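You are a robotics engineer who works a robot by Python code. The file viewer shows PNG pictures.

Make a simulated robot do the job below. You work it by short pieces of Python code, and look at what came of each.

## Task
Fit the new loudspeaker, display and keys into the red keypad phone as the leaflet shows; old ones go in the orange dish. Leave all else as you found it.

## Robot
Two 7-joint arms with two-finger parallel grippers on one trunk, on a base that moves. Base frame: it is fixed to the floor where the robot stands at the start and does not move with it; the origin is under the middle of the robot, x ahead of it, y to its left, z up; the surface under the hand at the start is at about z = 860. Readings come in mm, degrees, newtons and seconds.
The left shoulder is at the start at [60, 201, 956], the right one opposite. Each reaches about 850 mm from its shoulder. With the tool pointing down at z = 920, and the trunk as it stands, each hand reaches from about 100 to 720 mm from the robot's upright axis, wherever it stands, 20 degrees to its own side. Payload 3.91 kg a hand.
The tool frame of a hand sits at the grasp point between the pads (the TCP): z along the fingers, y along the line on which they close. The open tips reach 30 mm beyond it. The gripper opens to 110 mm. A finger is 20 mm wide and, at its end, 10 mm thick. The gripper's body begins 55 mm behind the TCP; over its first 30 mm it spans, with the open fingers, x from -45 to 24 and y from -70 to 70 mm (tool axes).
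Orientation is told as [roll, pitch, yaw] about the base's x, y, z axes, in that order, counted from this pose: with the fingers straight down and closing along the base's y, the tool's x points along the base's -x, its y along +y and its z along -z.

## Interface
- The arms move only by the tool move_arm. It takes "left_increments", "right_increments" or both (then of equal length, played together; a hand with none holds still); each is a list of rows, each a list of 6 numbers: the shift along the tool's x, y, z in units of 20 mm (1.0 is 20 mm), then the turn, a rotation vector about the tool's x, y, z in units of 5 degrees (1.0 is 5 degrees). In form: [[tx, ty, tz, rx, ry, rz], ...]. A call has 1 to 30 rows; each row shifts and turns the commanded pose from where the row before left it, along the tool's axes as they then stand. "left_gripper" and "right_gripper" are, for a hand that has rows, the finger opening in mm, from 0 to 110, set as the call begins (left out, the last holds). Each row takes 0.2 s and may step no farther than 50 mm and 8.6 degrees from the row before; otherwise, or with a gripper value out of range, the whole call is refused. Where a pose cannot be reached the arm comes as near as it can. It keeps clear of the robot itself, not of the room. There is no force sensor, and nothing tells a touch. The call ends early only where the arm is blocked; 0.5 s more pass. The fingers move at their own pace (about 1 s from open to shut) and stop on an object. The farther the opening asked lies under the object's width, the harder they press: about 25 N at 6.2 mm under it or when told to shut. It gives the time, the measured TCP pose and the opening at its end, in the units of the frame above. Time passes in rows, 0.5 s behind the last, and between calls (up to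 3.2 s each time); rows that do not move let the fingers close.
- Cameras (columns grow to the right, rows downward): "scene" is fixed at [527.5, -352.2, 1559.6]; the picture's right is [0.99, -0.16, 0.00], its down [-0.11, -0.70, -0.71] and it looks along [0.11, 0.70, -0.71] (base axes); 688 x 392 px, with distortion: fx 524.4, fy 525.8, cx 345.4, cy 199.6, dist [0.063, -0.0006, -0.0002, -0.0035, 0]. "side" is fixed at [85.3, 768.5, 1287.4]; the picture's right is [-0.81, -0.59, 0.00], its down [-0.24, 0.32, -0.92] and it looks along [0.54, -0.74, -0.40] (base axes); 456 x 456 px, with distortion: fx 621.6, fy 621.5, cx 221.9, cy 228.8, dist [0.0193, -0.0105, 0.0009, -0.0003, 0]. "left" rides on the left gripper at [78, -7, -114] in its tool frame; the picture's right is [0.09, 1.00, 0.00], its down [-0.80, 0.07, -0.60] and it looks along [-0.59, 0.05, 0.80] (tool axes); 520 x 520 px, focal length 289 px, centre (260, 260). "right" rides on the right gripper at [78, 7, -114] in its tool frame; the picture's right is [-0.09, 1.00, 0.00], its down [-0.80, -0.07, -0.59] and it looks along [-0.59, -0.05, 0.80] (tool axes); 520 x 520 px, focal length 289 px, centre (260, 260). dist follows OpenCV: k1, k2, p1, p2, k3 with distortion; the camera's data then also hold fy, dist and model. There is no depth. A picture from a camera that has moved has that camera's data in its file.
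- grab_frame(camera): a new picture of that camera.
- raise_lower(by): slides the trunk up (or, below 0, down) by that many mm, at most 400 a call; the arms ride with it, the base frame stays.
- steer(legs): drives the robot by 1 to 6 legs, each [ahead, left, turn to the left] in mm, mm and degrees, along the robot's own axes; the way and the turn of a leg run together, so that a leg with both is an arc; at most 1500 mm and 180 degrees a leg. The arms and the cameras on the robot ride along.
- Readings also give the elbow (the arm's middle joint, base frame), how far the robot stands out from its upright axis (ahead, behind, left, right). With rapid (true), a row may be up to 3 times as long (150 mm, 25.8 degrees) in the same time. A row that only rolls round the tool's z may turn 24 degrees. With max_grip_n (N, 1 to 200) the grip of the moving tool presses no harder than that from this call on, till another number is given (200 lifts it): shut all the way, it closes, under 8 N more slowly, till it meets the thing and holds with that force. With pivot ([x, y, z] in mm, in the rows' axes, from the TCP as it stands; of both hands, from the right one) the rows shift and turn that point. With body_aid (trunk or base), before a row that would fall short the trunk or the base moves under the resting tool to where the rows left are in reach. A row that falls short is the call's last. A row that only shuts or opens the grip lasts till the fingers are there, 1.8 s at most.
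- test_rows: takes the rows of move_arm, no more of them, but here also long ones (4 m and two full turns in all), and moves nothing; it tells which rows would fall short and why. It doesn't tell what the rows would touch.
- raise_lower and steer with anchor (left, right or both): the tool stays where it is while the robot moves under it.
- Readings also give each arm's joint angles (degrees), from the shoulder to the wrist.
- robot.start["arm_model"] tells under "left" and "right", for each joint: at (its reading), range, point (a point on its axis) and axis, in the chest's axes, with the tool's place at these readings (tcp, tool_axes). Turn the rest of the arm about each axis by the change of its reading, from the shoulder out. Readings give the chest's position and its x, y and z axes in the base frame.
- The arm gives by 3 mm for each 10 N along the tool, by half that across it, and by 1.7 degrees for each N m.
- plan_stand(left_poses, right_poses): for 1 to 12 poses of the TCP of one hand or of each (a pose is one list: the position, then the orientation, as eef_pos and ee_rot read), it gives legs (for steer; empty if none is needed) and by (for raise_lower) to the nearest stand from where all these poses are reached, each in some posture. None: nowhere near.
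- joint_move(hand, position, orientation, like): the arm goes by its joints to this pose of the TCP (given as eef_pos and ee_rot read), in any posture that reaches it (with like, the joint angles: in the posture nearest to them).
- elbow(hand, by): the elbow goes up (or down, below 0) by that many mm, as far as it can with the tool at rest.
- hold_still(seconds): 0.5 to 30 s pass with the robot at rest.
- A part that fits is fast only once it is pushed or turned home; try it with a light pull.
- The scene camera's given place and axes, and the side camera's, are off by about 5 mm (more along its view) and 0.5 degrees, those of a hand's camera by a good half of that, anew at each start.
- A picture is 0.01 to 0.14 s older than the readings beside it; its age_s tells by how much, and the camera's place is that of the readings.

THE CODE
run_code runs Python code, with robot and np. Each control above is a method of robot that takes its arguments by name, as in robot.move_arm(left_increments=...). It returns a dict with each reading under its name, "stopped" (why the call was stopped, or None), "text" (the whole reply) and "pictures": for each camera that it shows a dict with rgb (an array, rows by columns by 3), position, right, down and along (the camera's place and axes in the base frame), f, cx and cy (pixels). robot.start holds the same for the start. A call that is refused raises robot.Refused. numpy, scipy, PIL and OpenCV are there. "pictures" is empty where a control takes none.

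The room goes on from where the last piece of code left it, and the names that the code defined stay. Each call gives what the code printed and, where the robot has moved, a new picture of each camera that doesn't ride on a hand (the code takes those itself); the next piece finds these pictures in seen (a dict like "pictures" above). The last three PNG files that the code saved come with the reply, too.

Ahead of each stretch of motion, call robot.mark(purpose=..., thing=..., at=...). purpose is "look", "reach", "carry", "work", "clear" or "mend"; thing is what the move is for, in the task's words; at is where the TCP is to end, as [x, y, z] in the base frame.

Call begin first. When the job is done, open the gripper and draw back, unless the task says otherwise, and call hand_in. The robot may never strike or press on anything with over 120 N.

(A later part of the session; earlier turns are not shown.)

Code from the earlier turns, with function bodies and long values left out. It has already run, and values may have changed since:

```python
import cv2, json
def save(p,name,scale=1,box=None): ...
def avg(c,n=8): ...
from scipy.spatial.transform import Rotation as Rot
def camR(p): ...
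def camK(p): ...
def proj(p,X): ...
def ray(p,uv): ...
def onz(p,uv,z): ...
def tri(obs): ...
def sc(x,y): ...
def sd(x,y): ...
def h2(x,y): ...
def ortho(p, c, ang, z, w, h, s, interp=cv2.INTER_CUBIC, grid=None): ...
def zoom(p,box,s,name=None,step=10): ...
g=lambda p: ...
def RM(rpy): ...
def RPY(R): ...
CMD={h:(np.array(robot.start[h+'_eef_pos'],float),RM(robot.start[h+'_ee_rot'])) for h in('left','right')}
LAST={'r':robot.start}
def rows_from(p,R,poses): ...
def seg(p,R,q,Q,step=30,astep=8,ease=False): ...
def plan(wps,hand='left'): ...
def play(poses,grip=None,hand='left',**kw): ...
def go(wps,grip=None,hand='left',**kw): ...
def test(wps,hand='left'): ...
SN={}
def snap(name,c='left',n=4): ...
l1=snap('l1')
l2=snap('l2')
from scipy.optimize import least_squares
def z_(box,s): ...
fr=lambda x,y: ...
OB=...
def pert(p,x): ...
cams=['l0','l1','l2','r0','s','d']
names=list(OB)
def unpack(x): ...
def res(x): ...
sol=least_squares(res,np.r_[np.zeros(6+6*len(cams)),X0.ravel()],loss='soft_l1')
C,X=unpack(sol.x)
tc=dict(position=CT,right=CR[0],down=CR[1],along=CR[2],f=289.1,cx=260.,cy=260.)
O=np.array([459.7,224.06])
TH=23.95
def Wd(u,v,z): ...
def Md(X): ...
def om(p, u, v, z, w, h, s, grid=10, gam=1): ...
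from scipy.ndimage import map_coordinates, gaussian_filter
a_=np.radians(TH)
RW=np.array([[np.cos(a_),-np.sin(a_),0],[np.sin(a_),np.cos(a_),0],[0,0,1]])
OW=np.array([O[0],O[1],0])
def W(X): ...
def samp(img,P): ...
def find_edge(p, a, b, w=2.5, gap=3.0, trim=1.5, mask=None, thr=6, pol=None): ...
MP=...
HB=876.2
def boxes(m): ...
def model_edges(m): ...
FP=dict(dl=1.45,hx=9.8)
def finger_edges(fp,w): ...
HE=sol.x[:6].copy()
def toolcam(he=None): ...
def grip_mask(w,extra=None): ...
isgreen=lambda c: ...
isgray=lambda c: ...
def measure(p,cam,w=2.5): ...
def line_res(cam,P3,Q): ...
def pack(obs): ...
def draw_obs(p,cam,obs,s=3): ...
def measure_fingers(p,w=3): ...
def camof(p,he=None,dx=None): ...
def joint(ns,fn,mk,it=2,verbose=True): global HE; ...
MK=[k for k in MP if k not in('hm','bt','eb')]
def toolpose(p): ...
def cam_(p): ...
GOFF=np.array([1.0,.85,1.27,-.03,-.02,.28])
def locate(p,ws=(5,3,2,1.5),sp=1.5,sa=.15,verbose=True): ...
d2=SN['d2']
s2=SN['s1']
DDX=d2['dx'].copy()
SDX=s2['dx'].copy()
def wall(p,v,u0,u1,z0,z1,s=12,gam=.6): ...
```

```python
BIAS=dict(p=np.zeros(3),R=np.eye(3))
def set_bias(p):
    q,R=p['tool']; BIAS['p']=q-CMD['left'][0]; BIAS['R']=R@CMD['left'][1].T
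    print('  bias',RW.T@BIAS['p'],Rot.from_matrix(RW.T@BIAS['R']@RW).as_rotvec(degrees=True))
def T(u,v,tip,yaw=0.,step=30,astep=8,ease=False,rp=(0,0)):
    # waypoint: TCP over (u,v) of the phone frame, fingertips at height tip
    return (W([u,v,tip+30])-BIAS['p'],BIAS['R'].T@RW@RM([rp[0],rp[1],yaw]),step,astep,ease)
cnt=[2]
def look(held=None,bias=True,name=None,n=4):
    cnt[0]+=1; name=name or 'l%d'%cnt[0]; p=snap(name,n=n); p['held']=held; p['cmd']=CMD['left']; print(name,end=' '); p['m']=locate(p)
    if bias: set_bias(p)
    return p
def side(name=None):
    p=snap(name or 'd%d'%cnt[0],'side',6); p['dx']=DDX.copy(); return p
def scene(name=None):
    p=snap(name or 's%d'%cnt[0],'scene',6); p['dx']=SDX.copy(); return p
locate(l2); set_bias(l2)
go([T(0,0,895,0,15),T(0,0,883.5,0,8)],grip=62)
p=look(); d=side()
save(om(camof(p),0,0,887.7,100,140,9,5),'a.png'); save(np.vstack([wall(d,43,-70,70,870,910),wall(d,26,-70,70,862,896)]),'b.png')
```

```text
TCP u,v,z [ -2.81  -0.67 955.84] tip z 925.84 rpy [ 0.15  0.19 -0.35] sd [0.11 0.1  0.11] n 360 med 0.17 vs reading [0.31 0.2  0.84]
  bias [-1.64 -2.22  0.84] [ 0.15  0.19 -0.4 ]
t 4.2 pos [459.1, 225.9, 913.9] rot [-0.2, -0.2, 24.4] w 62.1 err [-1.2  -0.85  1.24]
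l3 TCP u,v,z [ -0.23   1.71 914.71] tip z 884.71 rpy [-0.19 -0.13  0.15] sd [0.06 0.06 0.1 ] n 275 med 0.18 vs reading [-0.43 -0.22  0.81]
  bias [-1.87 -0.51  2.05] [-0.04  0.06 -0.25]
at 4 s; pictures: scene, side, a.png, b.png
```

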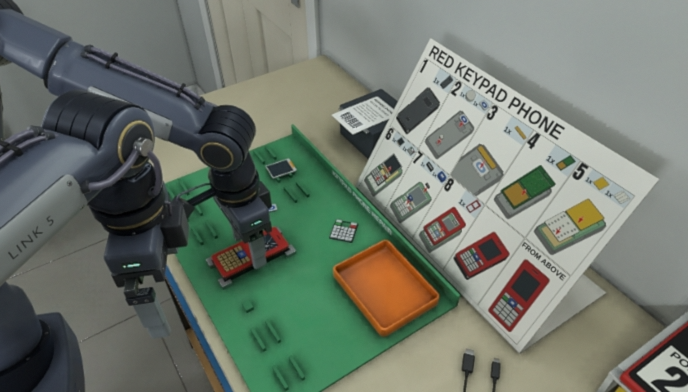

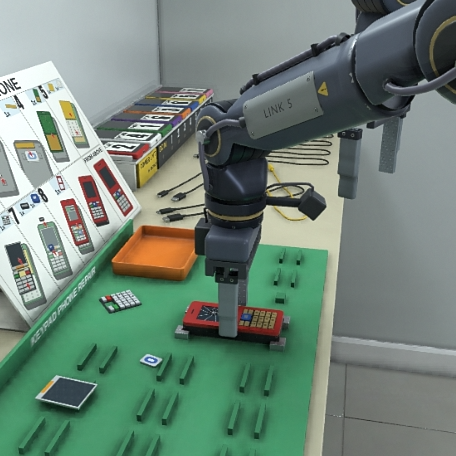

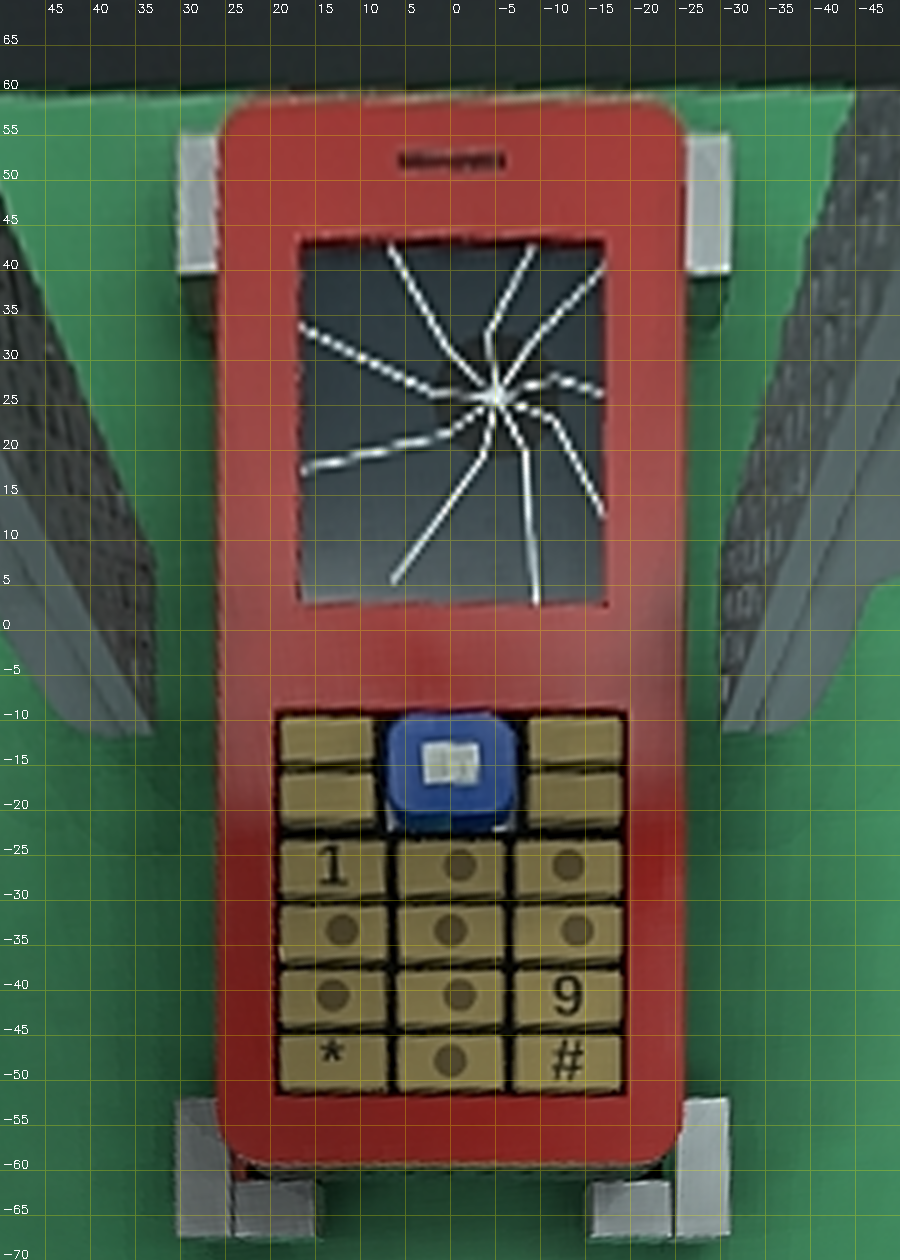

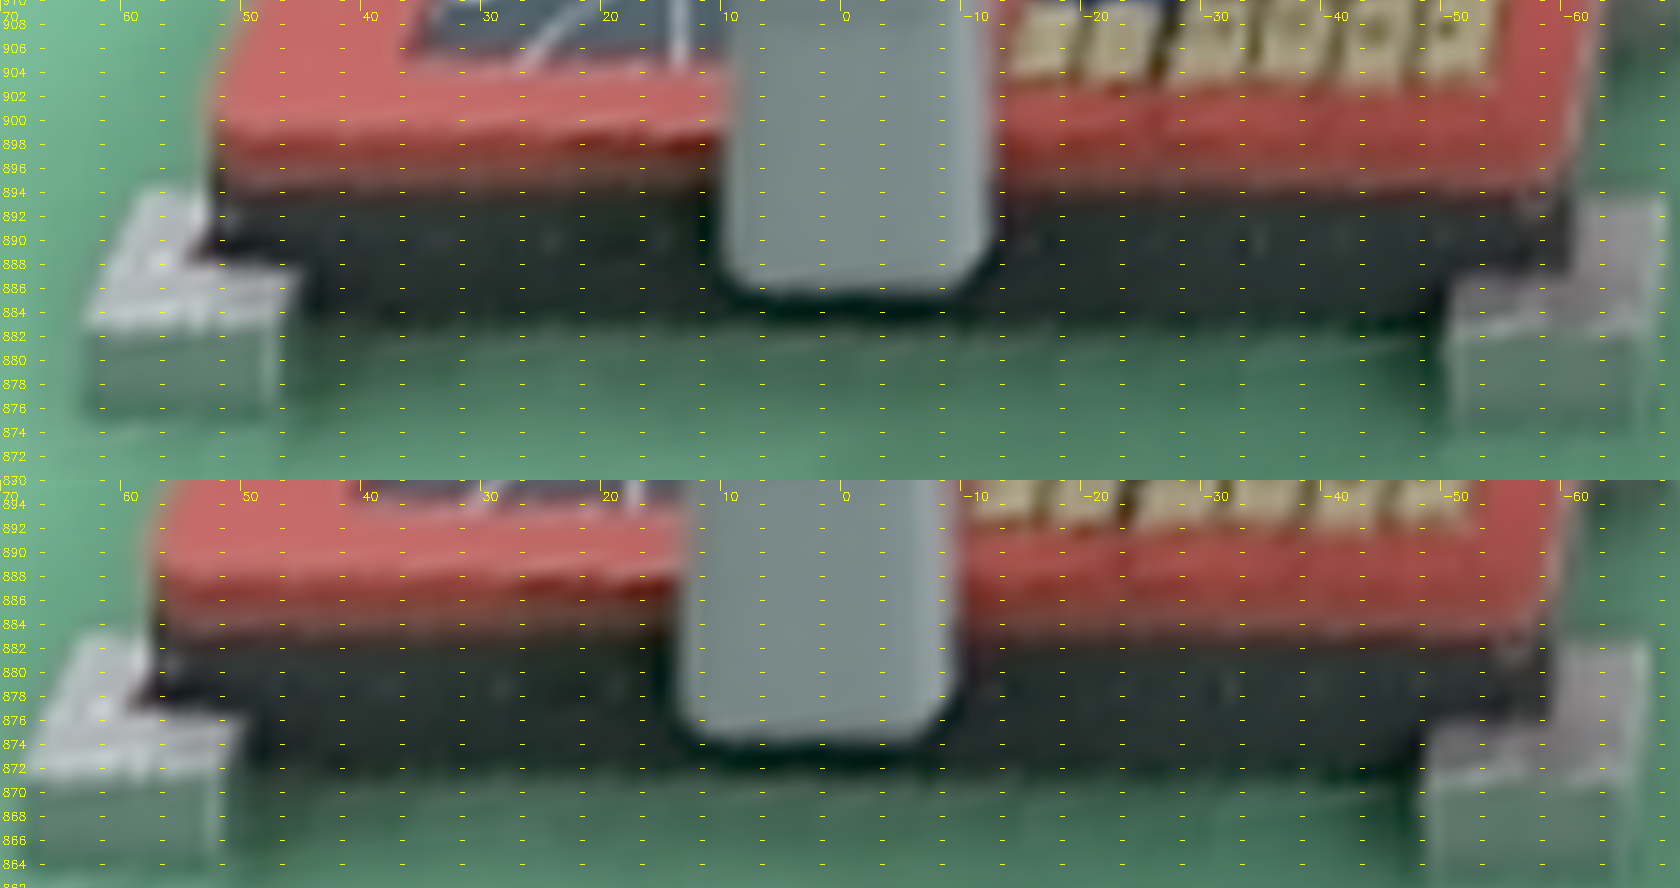

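```python
go([T(0,0,881.8,0,8)],grip=58)
p=look(); print(LAST['r']['left_joint angles'],LAST['r']['left_elbow'],LAST['r']['chest position'])
```

```text
t 5.0 pos [458.5, 223.8, 910.4] rot [-0.2, -0.1, 23.9] w 58.2 err [-2.7  -1.48  0.65]
l4 TCP u,v,z [ -0.74  -0.23 911.4 ] tip z 881.40 rpy [-0.21  0.   -0.36] sd [0.05 0.06 0.08] n 273 med 0.18 vs reading [ 0.46 -0.48  1.  ]
  bias [-2.62 -0.74  1.66] [-0.25  0.06 -0.6 ]
[0.2, 22.1, 6.6, 97.7, -24.9, 64.4, 41.5] [186.9, 307.6, 1250.2] [1.3, 1.2, 955.4]
at 5 s; pictures: scene, side
```

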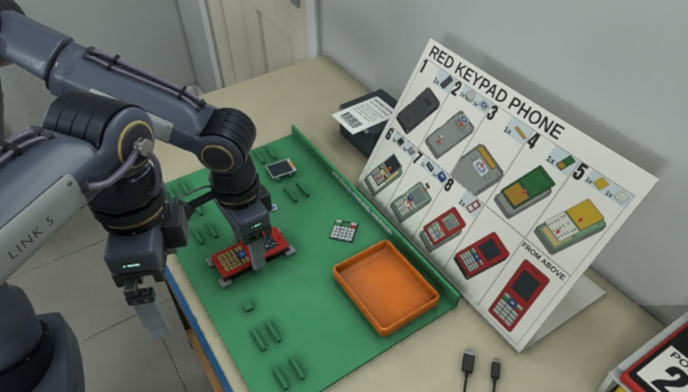

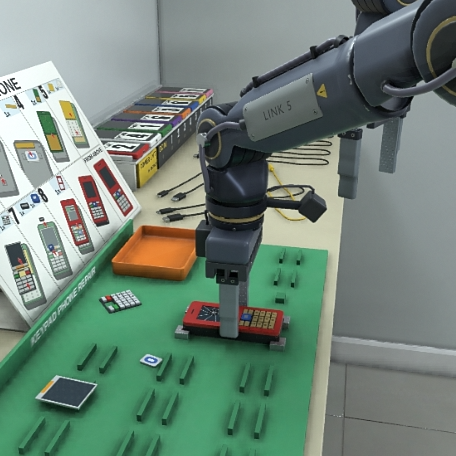

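```python
def grip(w,n=1,**kw): return play([CMD['left']]*n,w,**kw)
def rel(du=0,dv=0,dz=0,dyaw=0,step=30,astep=8,ease=False,base=None):
    p,R=base or CMD['left']; return (p+RW@np.array([du,dv,dz]),Rot.from_euler('z',dyaw,degrees=True).as_matrix()@R,step,astep,ease)
grip(0,max_grip_n=22)
p=look(bias=False)
robot.mark(purpose='work',thing='red front cover: pull it off',at=[459.7,224.1,920])
go([rel(dz=9,step=2)])
p2=look(bias=False); d=side()
save(np.hstack([om(camof(p),0,0,887.7,80,140,9,5),om(camof(p2),0,0,887.7+p2['m'][0][2]-p['m'][0][2],80,140,9,5)]),'a.png'); save(wall(d,26,-70,70,862,910),'b.png')
```

```text
t 5.8 pos [458.4, 223.3, 910.8] rot [0.1, -0.1, 24.4] w 51.8 err [-2.8  -1.98  1.05]
l5 TCP u,v,z [ -0.98  -0.67 911.76] tip z 881.76 rpy [0.23 0.01 0.05] sd [0.05 0.06 0.09] n 282 med 0.18 vs reading [ 0.51 -0.5   0.96]
t 7.3 pos [458.0, 223.5, 921.3] rot [0.0, -0.1, 24.4] w 51.7 err [-3.2  -1.78  2.55]
l6 TCP u,v,z [ -0.29  -0.5  922.31] tip z 892.31 rpy [ 0.09 -0.05  0.04] sd [0.06 0.06 0.08] n 305 med 0.18 vs reading [ 1.5  -0.67  1.01]
at 7 s; pictures: scene, side, a.png, b.png
```

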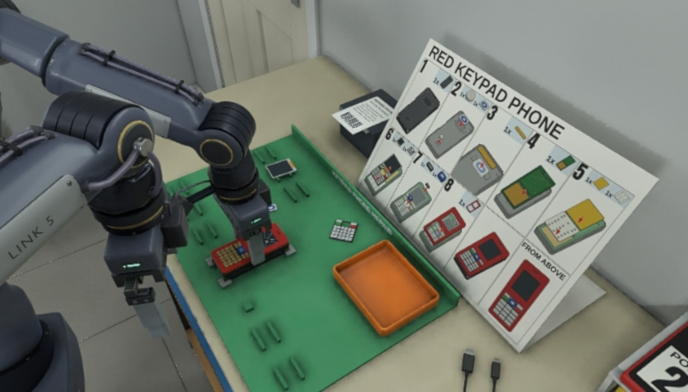

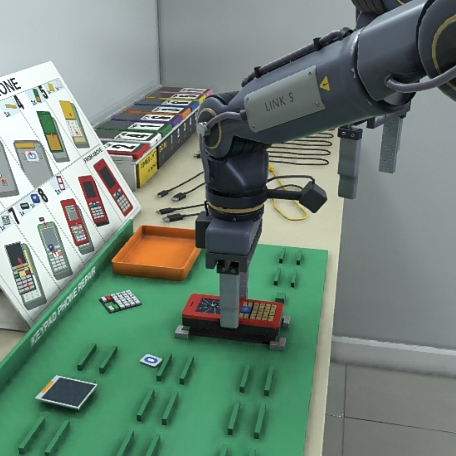

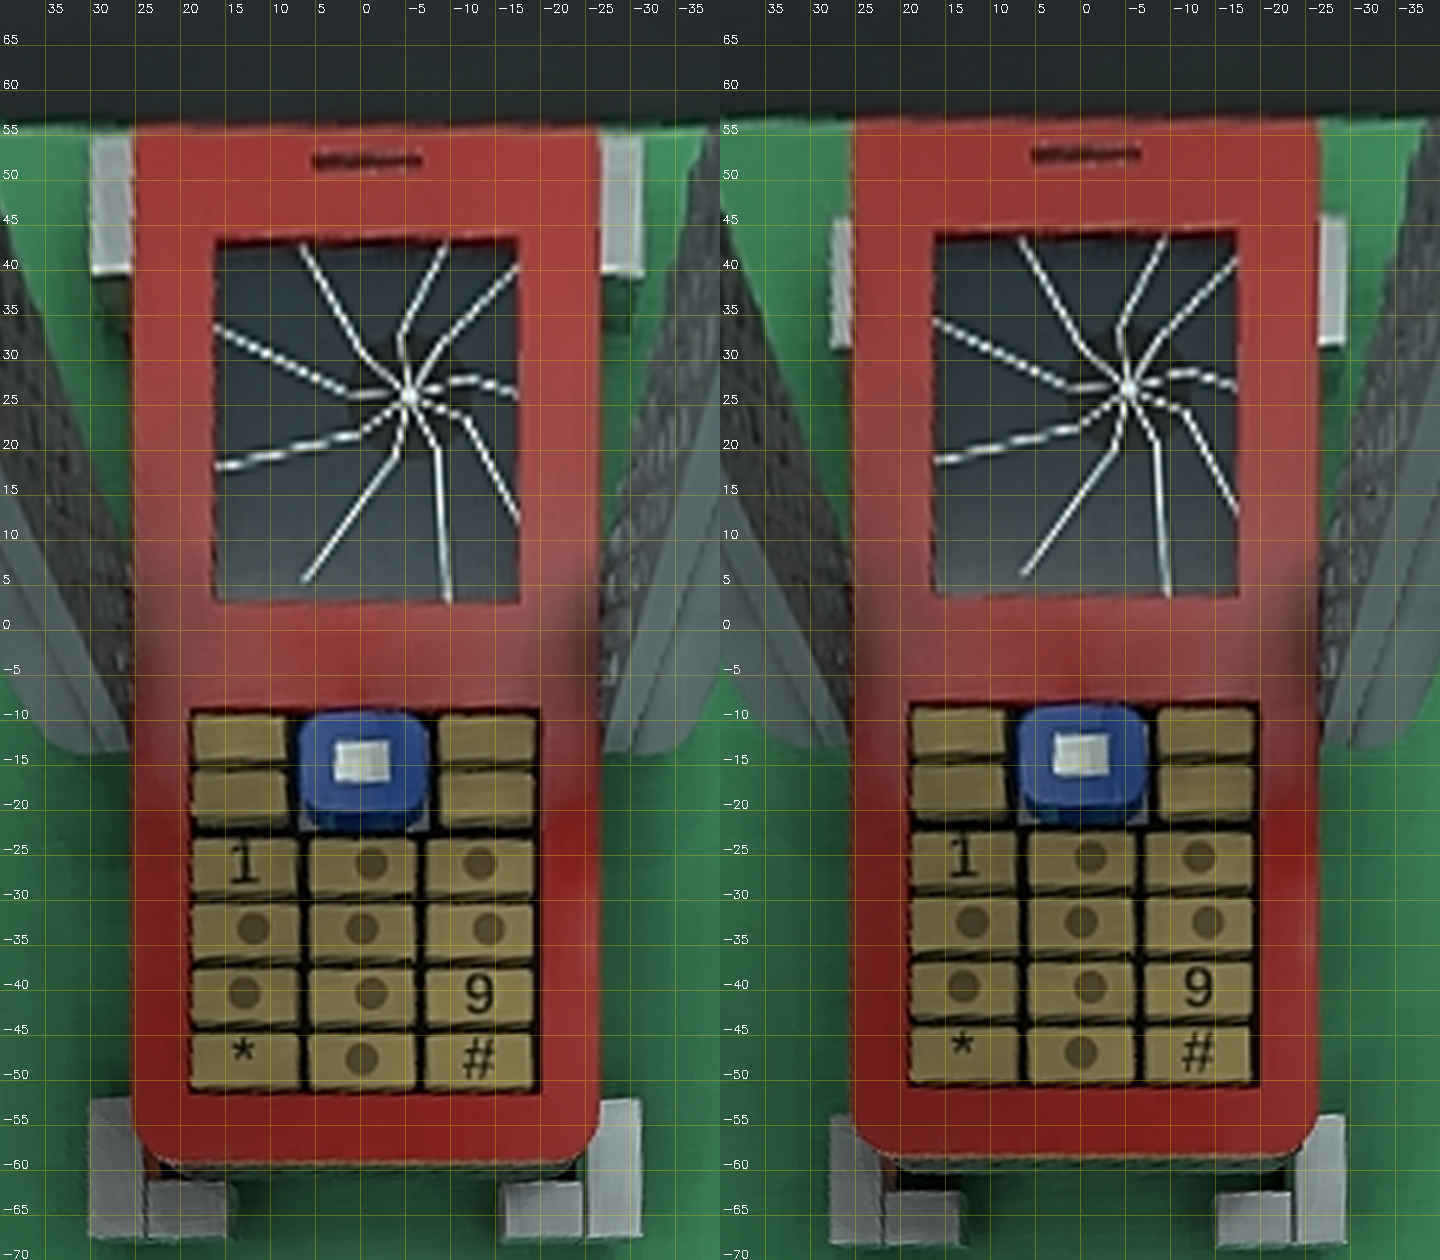

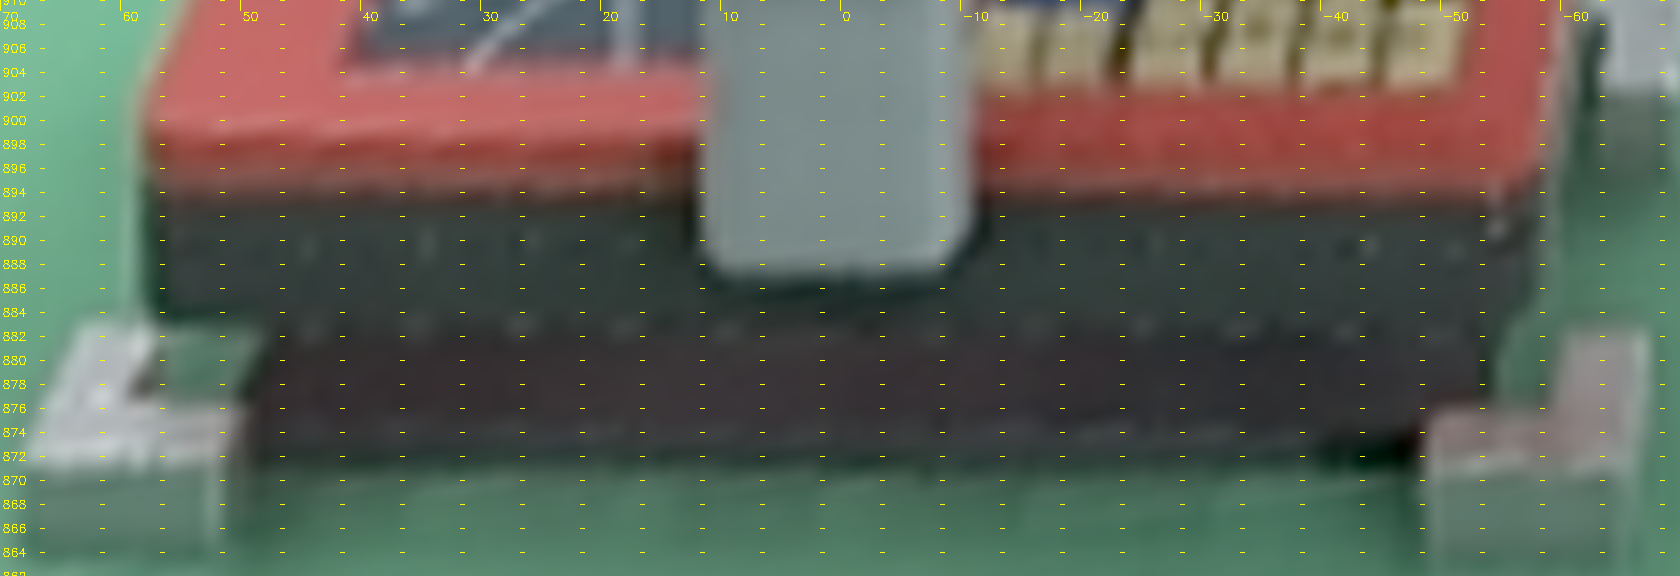

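```python
s=scene(); zoom(g(d),(165,270,300,360),11,'a.png'); zoom(g(s),(195,205,305,295),12,'b.png'); save(g(p2),'c.png',3,(100,0,420,330))
```

```text
at 7 s; pictures: a.png, b.png, c.png
```

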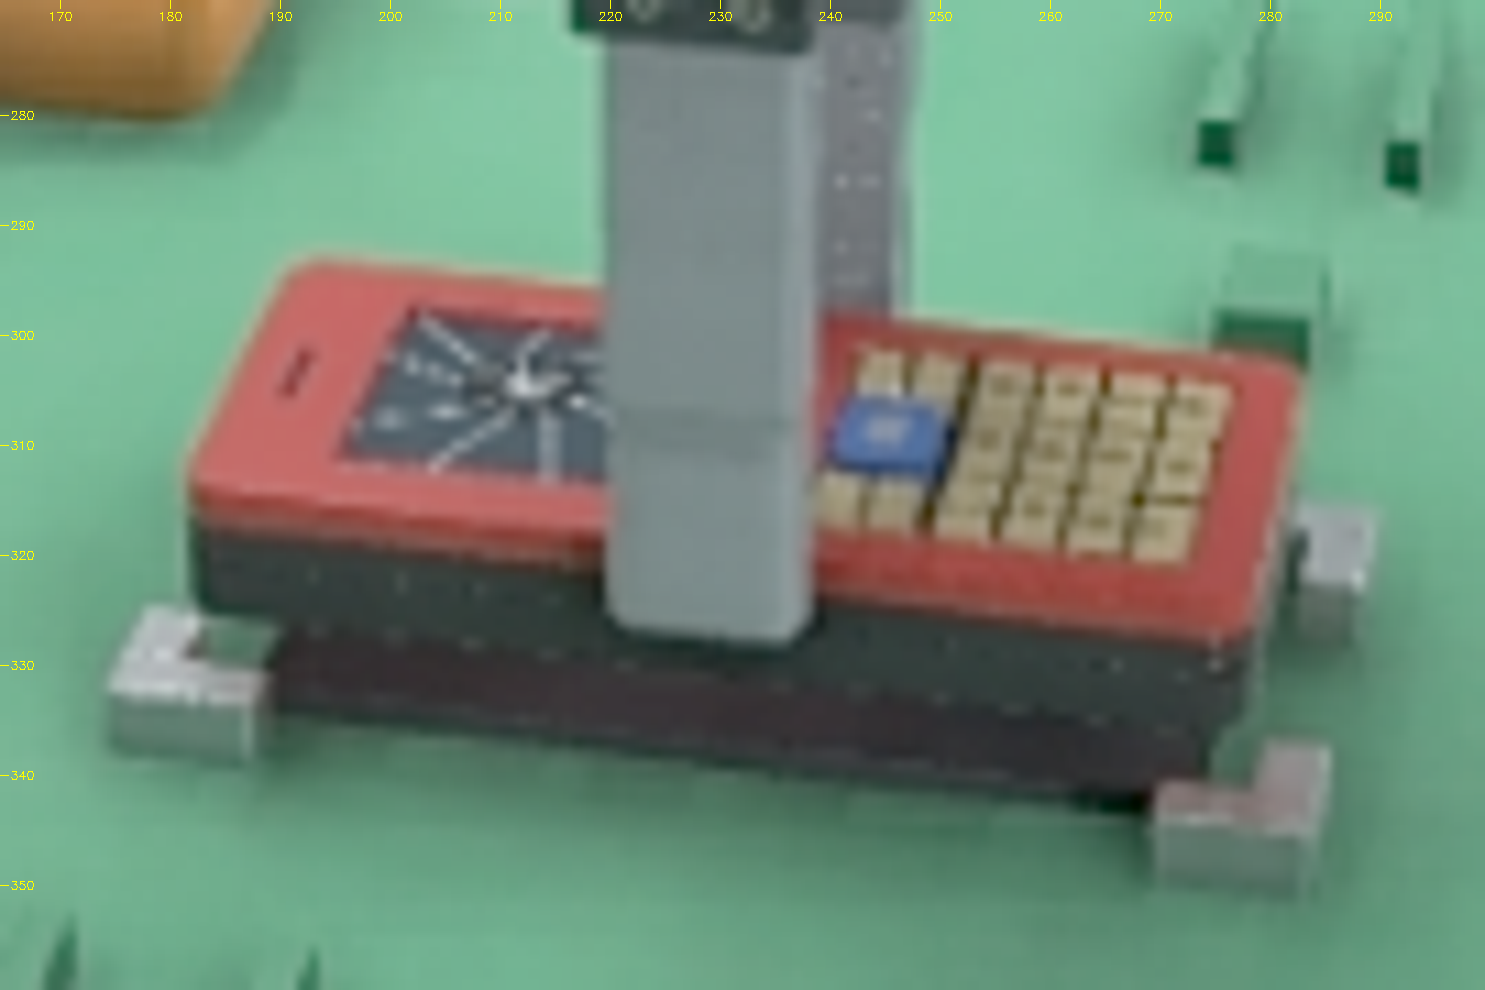

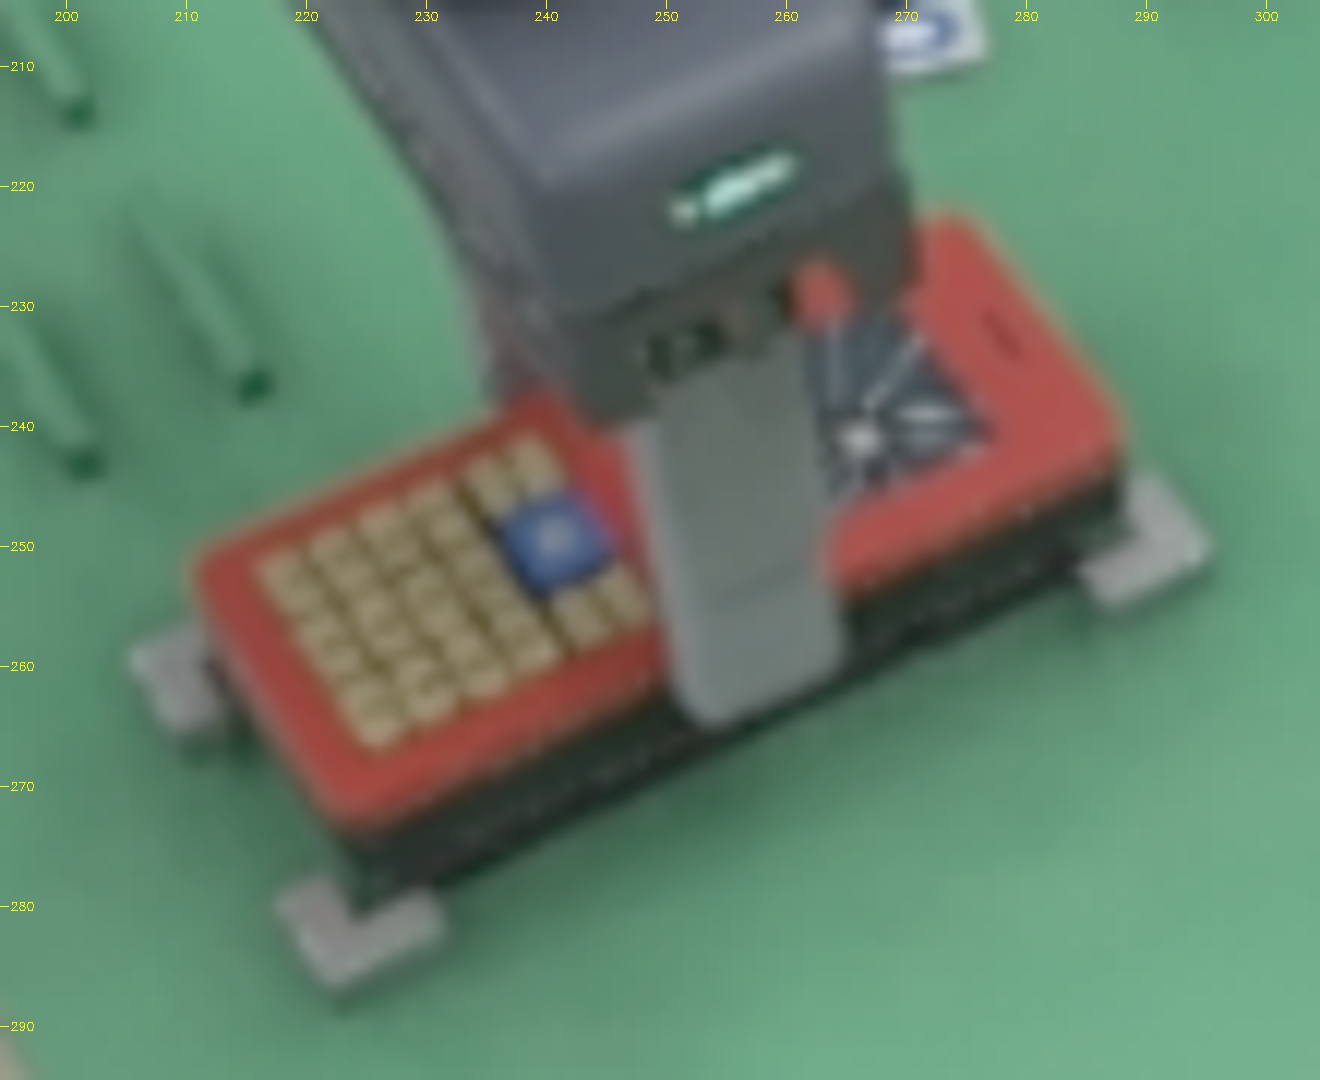

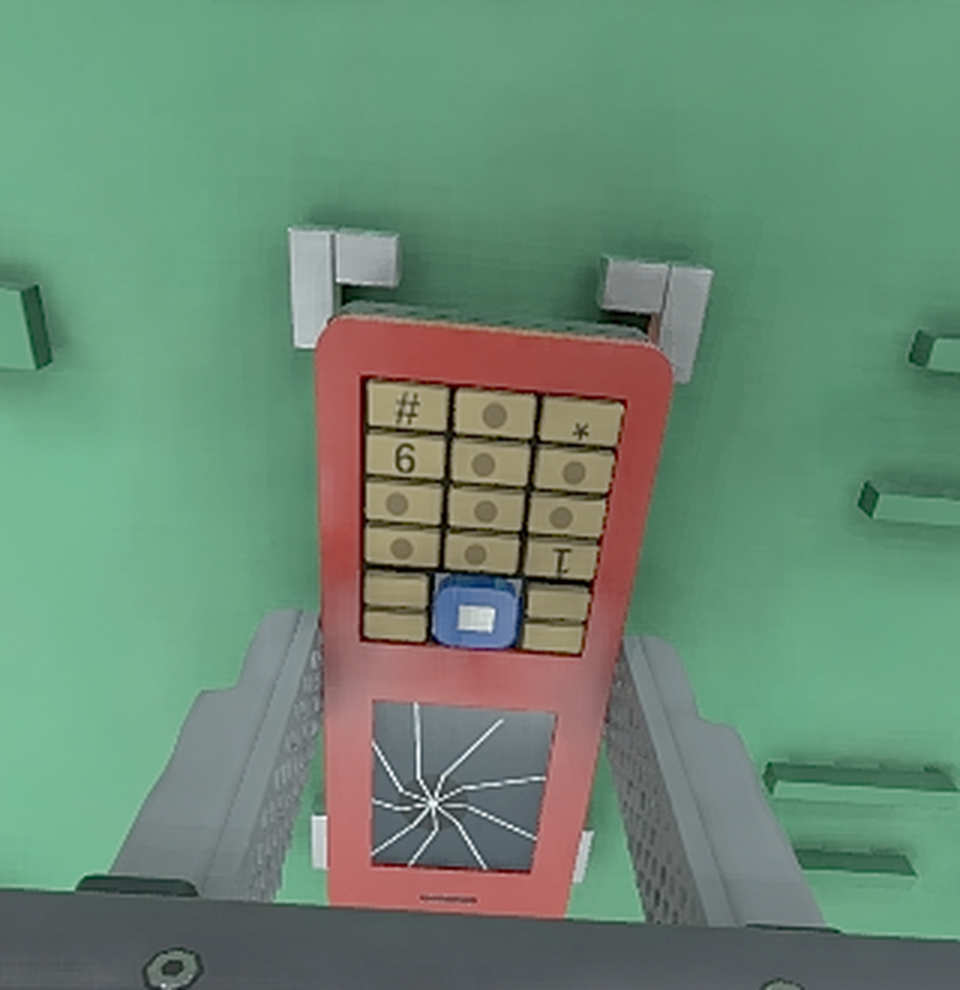

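```python
def rect_edges(c,yaw,hl,hw,z,cr=0):
    a=np.radians(yaw); eu=np.array([np.cos(a),np.sin(a),0]); ev=np.array([-np.sin(a),np.cos(a),0]); c=np.array([c[0],c[1],z])
    return {'top':(c+eu*hl+ev*(hw-cr),c+eu*hl-ev*(hw-cr),eu),'bot':(c-eu*hl+ev*(hw-cr),c-eu*hl-ev*(hw-cr),-eu),
            'left':(c+ev*hw+eu*(hl-cr),c+ev*hw-eu*(hl-cr),ev),'right':(c-ev*hw+eu*(hl-cr),c-ev*hw-eu*(hl-cr),-ev)}
def fit_rect(p,c,yaw,hl,hw,z,cr=1,pol=None,free='uvalw',sides=None,ws=(3,1.5),usemask=False,thr=8,show=None,verbose=True):
    # fits a level rectangle (phone frame) to the edges in picture p; pol = colour step from inside to outside
    cam=cam_(p); x=dict(u=c[0],v=c[1],a=yaw,l=hl,w=hw,z=z); mask=grip_mask(float(p['gripper_width'])) if usemask else None
    if mask is None and p['cam']=='left':
        mask=np.zeros((520,520),np.uint8); cv2.fillPoly(mask,[np.int32([[0,280],[80,290],[380,302],[519,312],[519,519],[0,519]])],1)
    E=lambda x:rect_edges((x['u'],x['v']),x['a'],x['l'],x['w'],x['z'],cr)
    for w in ws:
        obs=[]
        for n,(A_,B_,nn) in E(x).items():
            if sides and n not in sides: continue
            a,b=proj(cam,W([A_,B_])); mid=(A_+B_)/2; o=proj(cam,W(mid+nn*.5))-proj(cam,W(mid)); d=b-a
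            if d[0]*o[1]-d[1]*o[0]<0: a,b=b,a
            pl=pol.get(n,pol.get('*')) if isinstance(pol,dict) else pol
            obs+=[(n,q,min(1,G/25)) for q,G,ci,co in find_edge(p,a,b,w,gap=2,trim=.5,mask=mask,pol=pl,thr=thr)]
        e,Q,wt=pack(obs); x0=np.array([x[k] for k in free])
        def rr(y):
            EE=E(dict(x,**dict(zip(free,y)))); q=line_res(cam,W([EE[k][:2] for k in e]),Q)*wt/.3
            return np.r_[np.sign(q)*np.sqrt(np.log1p(q*q)),(y-x0)/3]
        s=least_squares(rr,x0); x.update(zip(free,s.x))
    EE=E(x); r=line_res(cam,W([EE[k][:2] for k in e]),Q)
    if verbose: print('rect',{k:round(float(v),2) for k,v in x.items()},{k:e.count(k) for k in set(e)},'med %.2f'%np.median(abs(r)))
    x['Q']=Q; return x
for n,dz in(('l3',0),('l4',0),('l5',0),('l6',10.55)):
    fit_rect(SN[n],(0,0),0,59,26,887.7+dz,6,pol=(-.8,.6,0),sides=['left','right'],free='vaw'); fit_rect(SN[n],(-30.3,0),0,21.5,19.6,887.7+dz,1,pol=(.9,-.3,-.3))
robot.mark(purpose='mend',thing='phone: set it back in its holder',at=[459.7,224.1,912])
set_bias(SN['l6'])
go([T(-.95,0.0,887,0,3)])
HC=[(-60,60,-27,27,23,40)]
p=look(held=HC); fit_rect(p,(-30.3,0),0,21.5,19.6,887.7+p['m'][0][2]-911.76,1,pol=(.9,-.3,-.3));
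```

```text
rect {'u': 0.0, 'v': -0.08, 'a': -0.08, 'l': 59.0, 'w': 26.01, 'z': 887.7} {'right': 88, 'left': 86} med 0.11
rect {'u': -30.28, 'v': -0.07, 'a': -0.06, 'l': 21.57, 'w': 19.68, 'z': 887.7} {'right': 41, 'top': 34, 'left': 41, 'bot': 41} med 0.10
rect {'u': 0.0, 'v': -0.1, 'a': -0.09, 'l': 59.0, 'w': 26.02, 'z': 887.7} {'right': 86, 'left': 85} med 0.10
rect {'u': -30.3, 'v': -0.04, 'a': -0.07, 'l': 21.55, 'w': 19.64, 'z': 887.7} {'right': 42, 'top': 34, 'left': 41, 'bot': 42} med 0.10
rect {'u': 0.0, 'v': -0.61, 'a': -0.05, 'l': 59.0, 'w': 26.03, 'z': 887.7} {'right': 86, 'left': 85} med 0.13
rect {'u': -30.11, 'v': -0.48, 'a': -0.0, 'l': 21.54, 'w': 19.68, 'z': 887.7} {'right': 41, 'top': 34, 'left': 41, 'bot': 42} med 0.10
rect {'u': 0.0, 'v': -0.53, 'a': -0.09, 'l': 59.0, 'w': 26.02, 'z': 898.25} {'right': 88, 'left': 85} med 0.12
rect {'u': -29.38, 'v': -0.38, 'a': -0.03, 'l': 21.55, 'w': 19.67, 'z': 898.25} {'right': 41, 'top': 34, 'left': 41, 'bot': 42} med 0.10
  bias [-2.16 -1.    3.56] [ 0.05  0.   -0.21]
t 7.9 pos [459.1, 224.4, 915.5] rot [0.1, -0.2, 24.5] w 51.7 err [-1.29 -1.07  2.06]
l7 TCP u,v,z [ -0.99   1.02 916.69] tip z 886.69 rpy [ 0.16 -0.04  0.08] sd [0.06 0.07 0.08] n 287 med 0.19 vs reading [-0.58  0.47  1.19]
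  bias [-2.2   0.02  3.25] [ 0.2  -0.04 -0.13]
rect {'u': -30.1, 'v': 1.15, 'a': 0.03, 'l': 21.56, 'w': 19.67, 'z': 892.63} {'right': 41, 'top': 34, 'left': 41, 'bot': 42} med 0.10
at 8 s; pictures: scene, side
```

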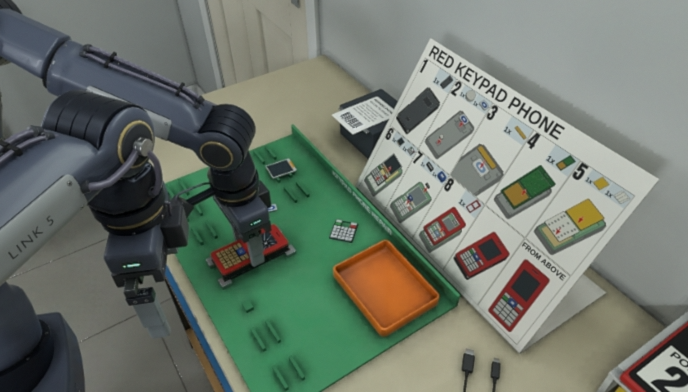

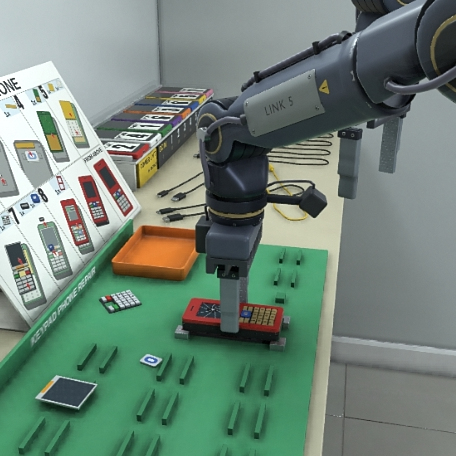

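```python
r=robot.hold_still(seconds=1.0); LAST['r']=r; print(r['left_eef_pos'],r['left_ee_rot'],r['left_joint angles'],r['chest position'],r['chest axes'])
p=look(held=HC)
print(p['position'],SN['l7']['position'])
```

```text
[459.1, 224.3, 915.5] [0.1, -0.2, 24.4] [-0.3, 21.7, 6.4, 97.3, -25.0, 65.5, 42.0] [1.3, 1.3, 955.4] [[1.0, 0.0, -0.0017], [0.0, 1.0, -0.0007], [0.0017, 0.0007, 1.0]]
l8 TCP u,v,z [ -1.11   0.92 916.68] tip z 886.68 rpy [ 0.24 -0.06  0.04] sd [0.06 0.07 0.08] n 285 med 0.18 vs reading [-0.66  0.45  1.18]
  bias [-2.32 -0.09  3.24] [ 0.29 -0.06 -0.16]
[ 389.7  184.6 1030. ] [ 389.7  184.8 1030. ]
at 9 s; pictures: scene, side
```

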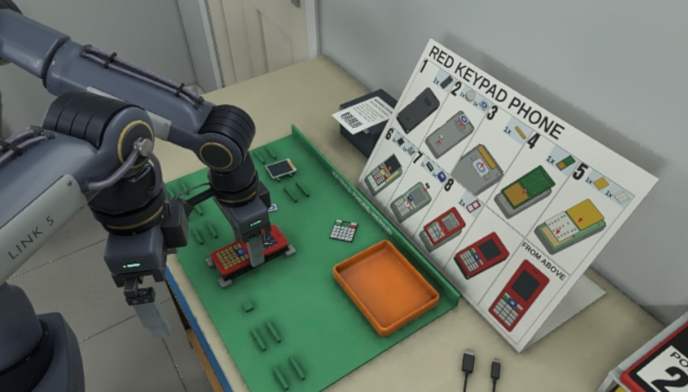

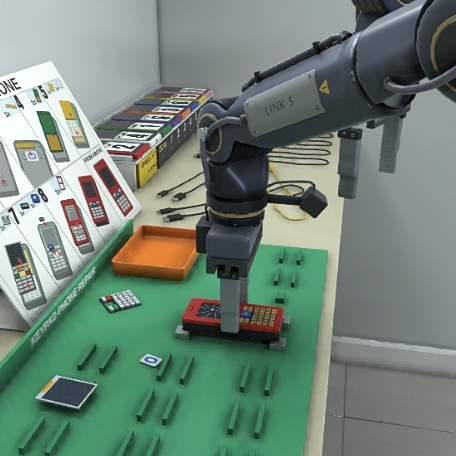

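```python
go([T(-1.1,-0.1,886.2,0,3),T(-1.1,-0.1,883.5,0,3)])
p=look(held=HC); fit_rect(p,(-30.3,0),0,21.5,19.6,887.7+p['m'][0][2]-911.76,1,pol=(.9,-.3,-.3));
```

```text
t 9.5 pos [458.9, 223.5, 913.8] rot [-0.4, 0.5, 24.4] w 51.7 err [-1.92 -1.04  3.54]
l9 TCP u,v,z [ -0.33  -0.34 915.38] tip z 885.38 rpy [-0.34  0.6   0.14] sd [0.06 0.06 0.08] n 287 med 0.18 vs reading [ 0.63 -0.16  1.58]
  bias [-1.55 -0.33  5.12] [-0.06  0.54 -0.03]
rect {'u': -29.61, 'v': -0.46, 'a': 0.16, 'l': 21.51, 'w': 19.72, 'z': 891.32} {'right': 41, 'top': 35, 'left': 41, 'bot': 41} med 0.11
at 10 s; pictures: scene, side
```

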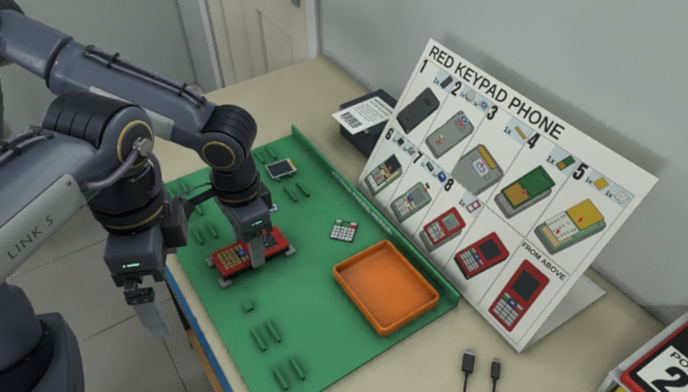

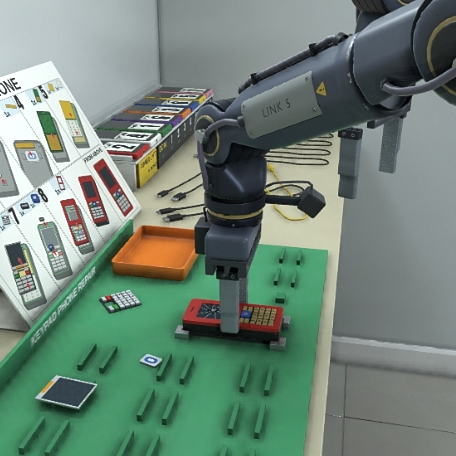

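```python
go([rel(-.5,.45,1.2),rel(-.6,.5,0)])
p=look(held=HC,bias=False); fit_rect(p,(-30.3,0),0,21.5,19.6,887.7+p['m'][0][2]-911.76,1,pol=(.9,-.3,-.3));
print(RW.T@(p['tool'][0]-CMD['left'][0]))
```

```text
t 10.2 pos [458.3, 222.9, 911.6] rot [-0.4, 0.2, 24.3] w 51.7 err [-1.77 -1.86  1.34]
l10 TCP u,v,z [ -1.45  -0.33 912.32] tip z 882.32 rpy [-0.23  0.25  0.02] sd [0.05 0.06 0.08] n 270 med 0.17 vs reading [0.3  0.16 0.72]
rect {'u': -30.62, 'v': -0.33, 'a': 0.0, 'l': 21.53, 'w': 19.7, 'z': 888.26} {'right': 41, 'top': 34, 'left': 41, 'bot': 42} med 0.10
[-2.06 -0.82  2.06]
at 10 s; pictures: scene, side
```

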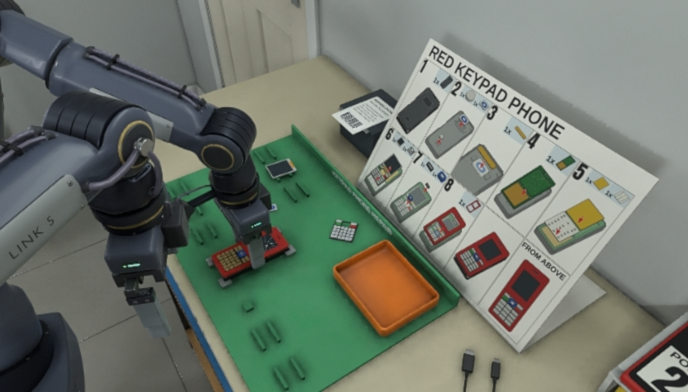

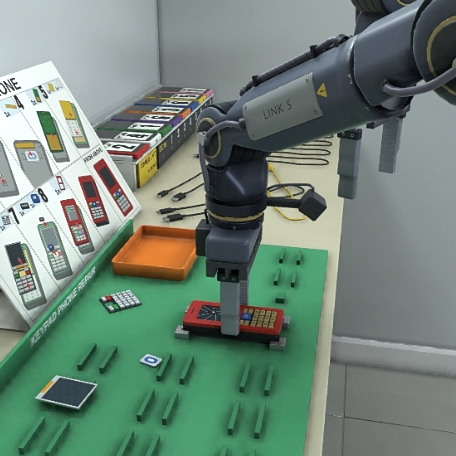

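```python
c0=CMD['left']
go([rel(0,0,-4,step=2)])
p=look(held=HC,bias=False); fit_rect(p,(-30.3,0),0,21.5,19.6,887.7,1,pol=(.9,-.3,-.3)); print(RW.T@(p['tool'][0]-CMD['left'][0]))
go([rel(0,0,-.6,base=c0)])
grip(57)
go([rel(0.8,.3,2.0,base=c0)])
p=look(held=HC); fit_rect(p,(-30.3,0),0,21.5,19.6,887.7,1,pol=(.9,-.3,-.3));
```

```text
t 10.8 pos [458.5, 222.4, 911.6] rot [-0.1, -0.2, 24.3] w 51.7 err [-1.57 -2.36  5.34]
l11 TCP u,v,z [ -1.54  -0.19 911.72] tip z 881.72 rpy [-0.09 -0.03 -0.  ] sd [0.05 0.06 0.09] n 272 med 0.17 vs reading [0.23 0.84 0.12]
rect {'u': -30.64, 'v': -0.13, 'a': -0.04, 'l': 21.54, 'w': 19.67, 'z': 887.7} {'right': 41, 'top': 34, 'left': 41, 'bot': 42} med 0.10
[-2.16 -0.68  5.46]
t 11.3 pos [458.4, 223.3, 910.6] rot [-0.3, -0.1, 24.3] w 51.7 err [-1.67 -1.46  0.94]
t 12.3 pos [455.6, 225.1, 912.0] rot [-0.3, -0.1, 24.3] w 56.4 err [-4.47  0.34  2.34]
t 13.0 pos [457.9, 225.4, 912.4] rot [-0.3, -0.1, 24.3] w 56.4 err [-2.78  0.05  0.14]
l12 TCP u,v,z [ -0.98   1.56 914.04] tip z 884.04 rpy [-0.29  0.15  0.01] sd [0.06 0.06 0.09] n 262 med 0.17 vs reading [ 0.12 -0.4   1.64]
  bias [-2.4   0.77  1.78] [-0.    0.09 -0.15]
rect {'u': -30.77, 'v': 0.47, 'a': -0.06, 'l': 21.55, 'w': 19.72, 'z': 887.7} {'right': 41, 'top': 34, 'left': 41, 'bot': 41} med 0.10
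at 13 s; pictures: scene, side
```

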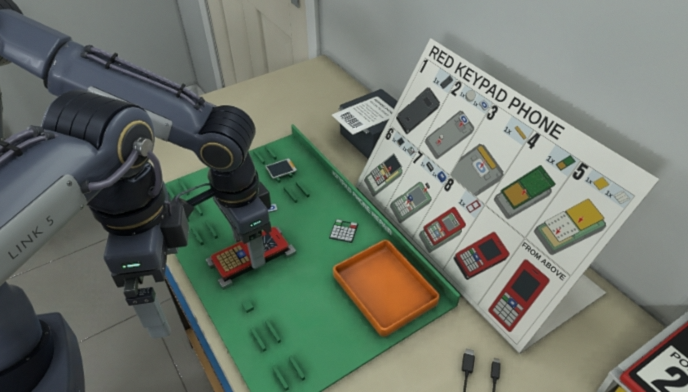

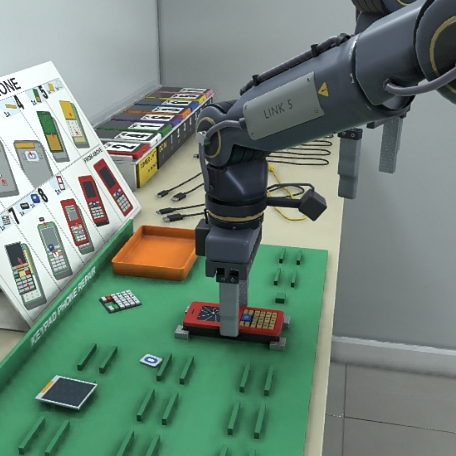

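```python
robot.mark(purpose='work',thing='red front cover: pull it off',at=[459.7,224.1,918])
go([rel(0.3,-1.2,0)])
grip(0,max_grip_n=22)
pa=look(held=HC,bias=False); fit_rect(pa,(-30.3,0),0,21.5,19.6,887.7,1,pol=(.9,-.3,-.3))
go([rel(dz=3.5,step=1.2)])
pb=look(held=HC,bias=False); d=side()
save(np.hstack([om(camof(pa),0,0,887.7,80,140,9,5),om(camof(pb),0,0,887.7+pb['m'][0][2]-pa['m'][0][2],80,140,9,5)]),'a.png'); save(wall(d,26,-70,70,862,900),'b.png')
```

```text
t 13.4 pos [459.9, 224.7, 914.5] rot [-0.3, -0.1, 24.3] w 56.4 err [-1.54  0.32  2.24]
t 14.4 pos [459.6, 224.4, 914.7] rot [-0.3, 0.0, 24.3] w 51.7 err [-1.84  0.02  2.44]
l13 TCP u,v,z [ -0.08  -0.12 914.67] tip z 884.67 rpy [-0.27  0.18  0.03] sd [0.06 0.06 0.08] n 283 med 0.19 vs reading [-0.13 -0.47 -0.03]
rect {'u': -30.73, 'v': -0.22, 'a': -0.1, 'l': 21.53, 'w': 19.62, 'z': 887.7} {'right': 41, 'top': 34, 'left': 41, 'bot': 41} med 0.15
t 15.4 pos [459.1, 224.3, 916.4] rot [-0.3, 0.1, 24.3] w 51.7 err [-2.34 -0.08  0.64]
l14 TCP u,v,z [ -0.06  -0.42 917.66] tip z 887.66 rpy [-0.25  0.29  0.03] sd [0.06 0.06 0.08] n 297 med 0.18 vs reading [ 0.39 -0.88  1.26]
at 15 s; pictures: scene, side, a.png, b.png
```

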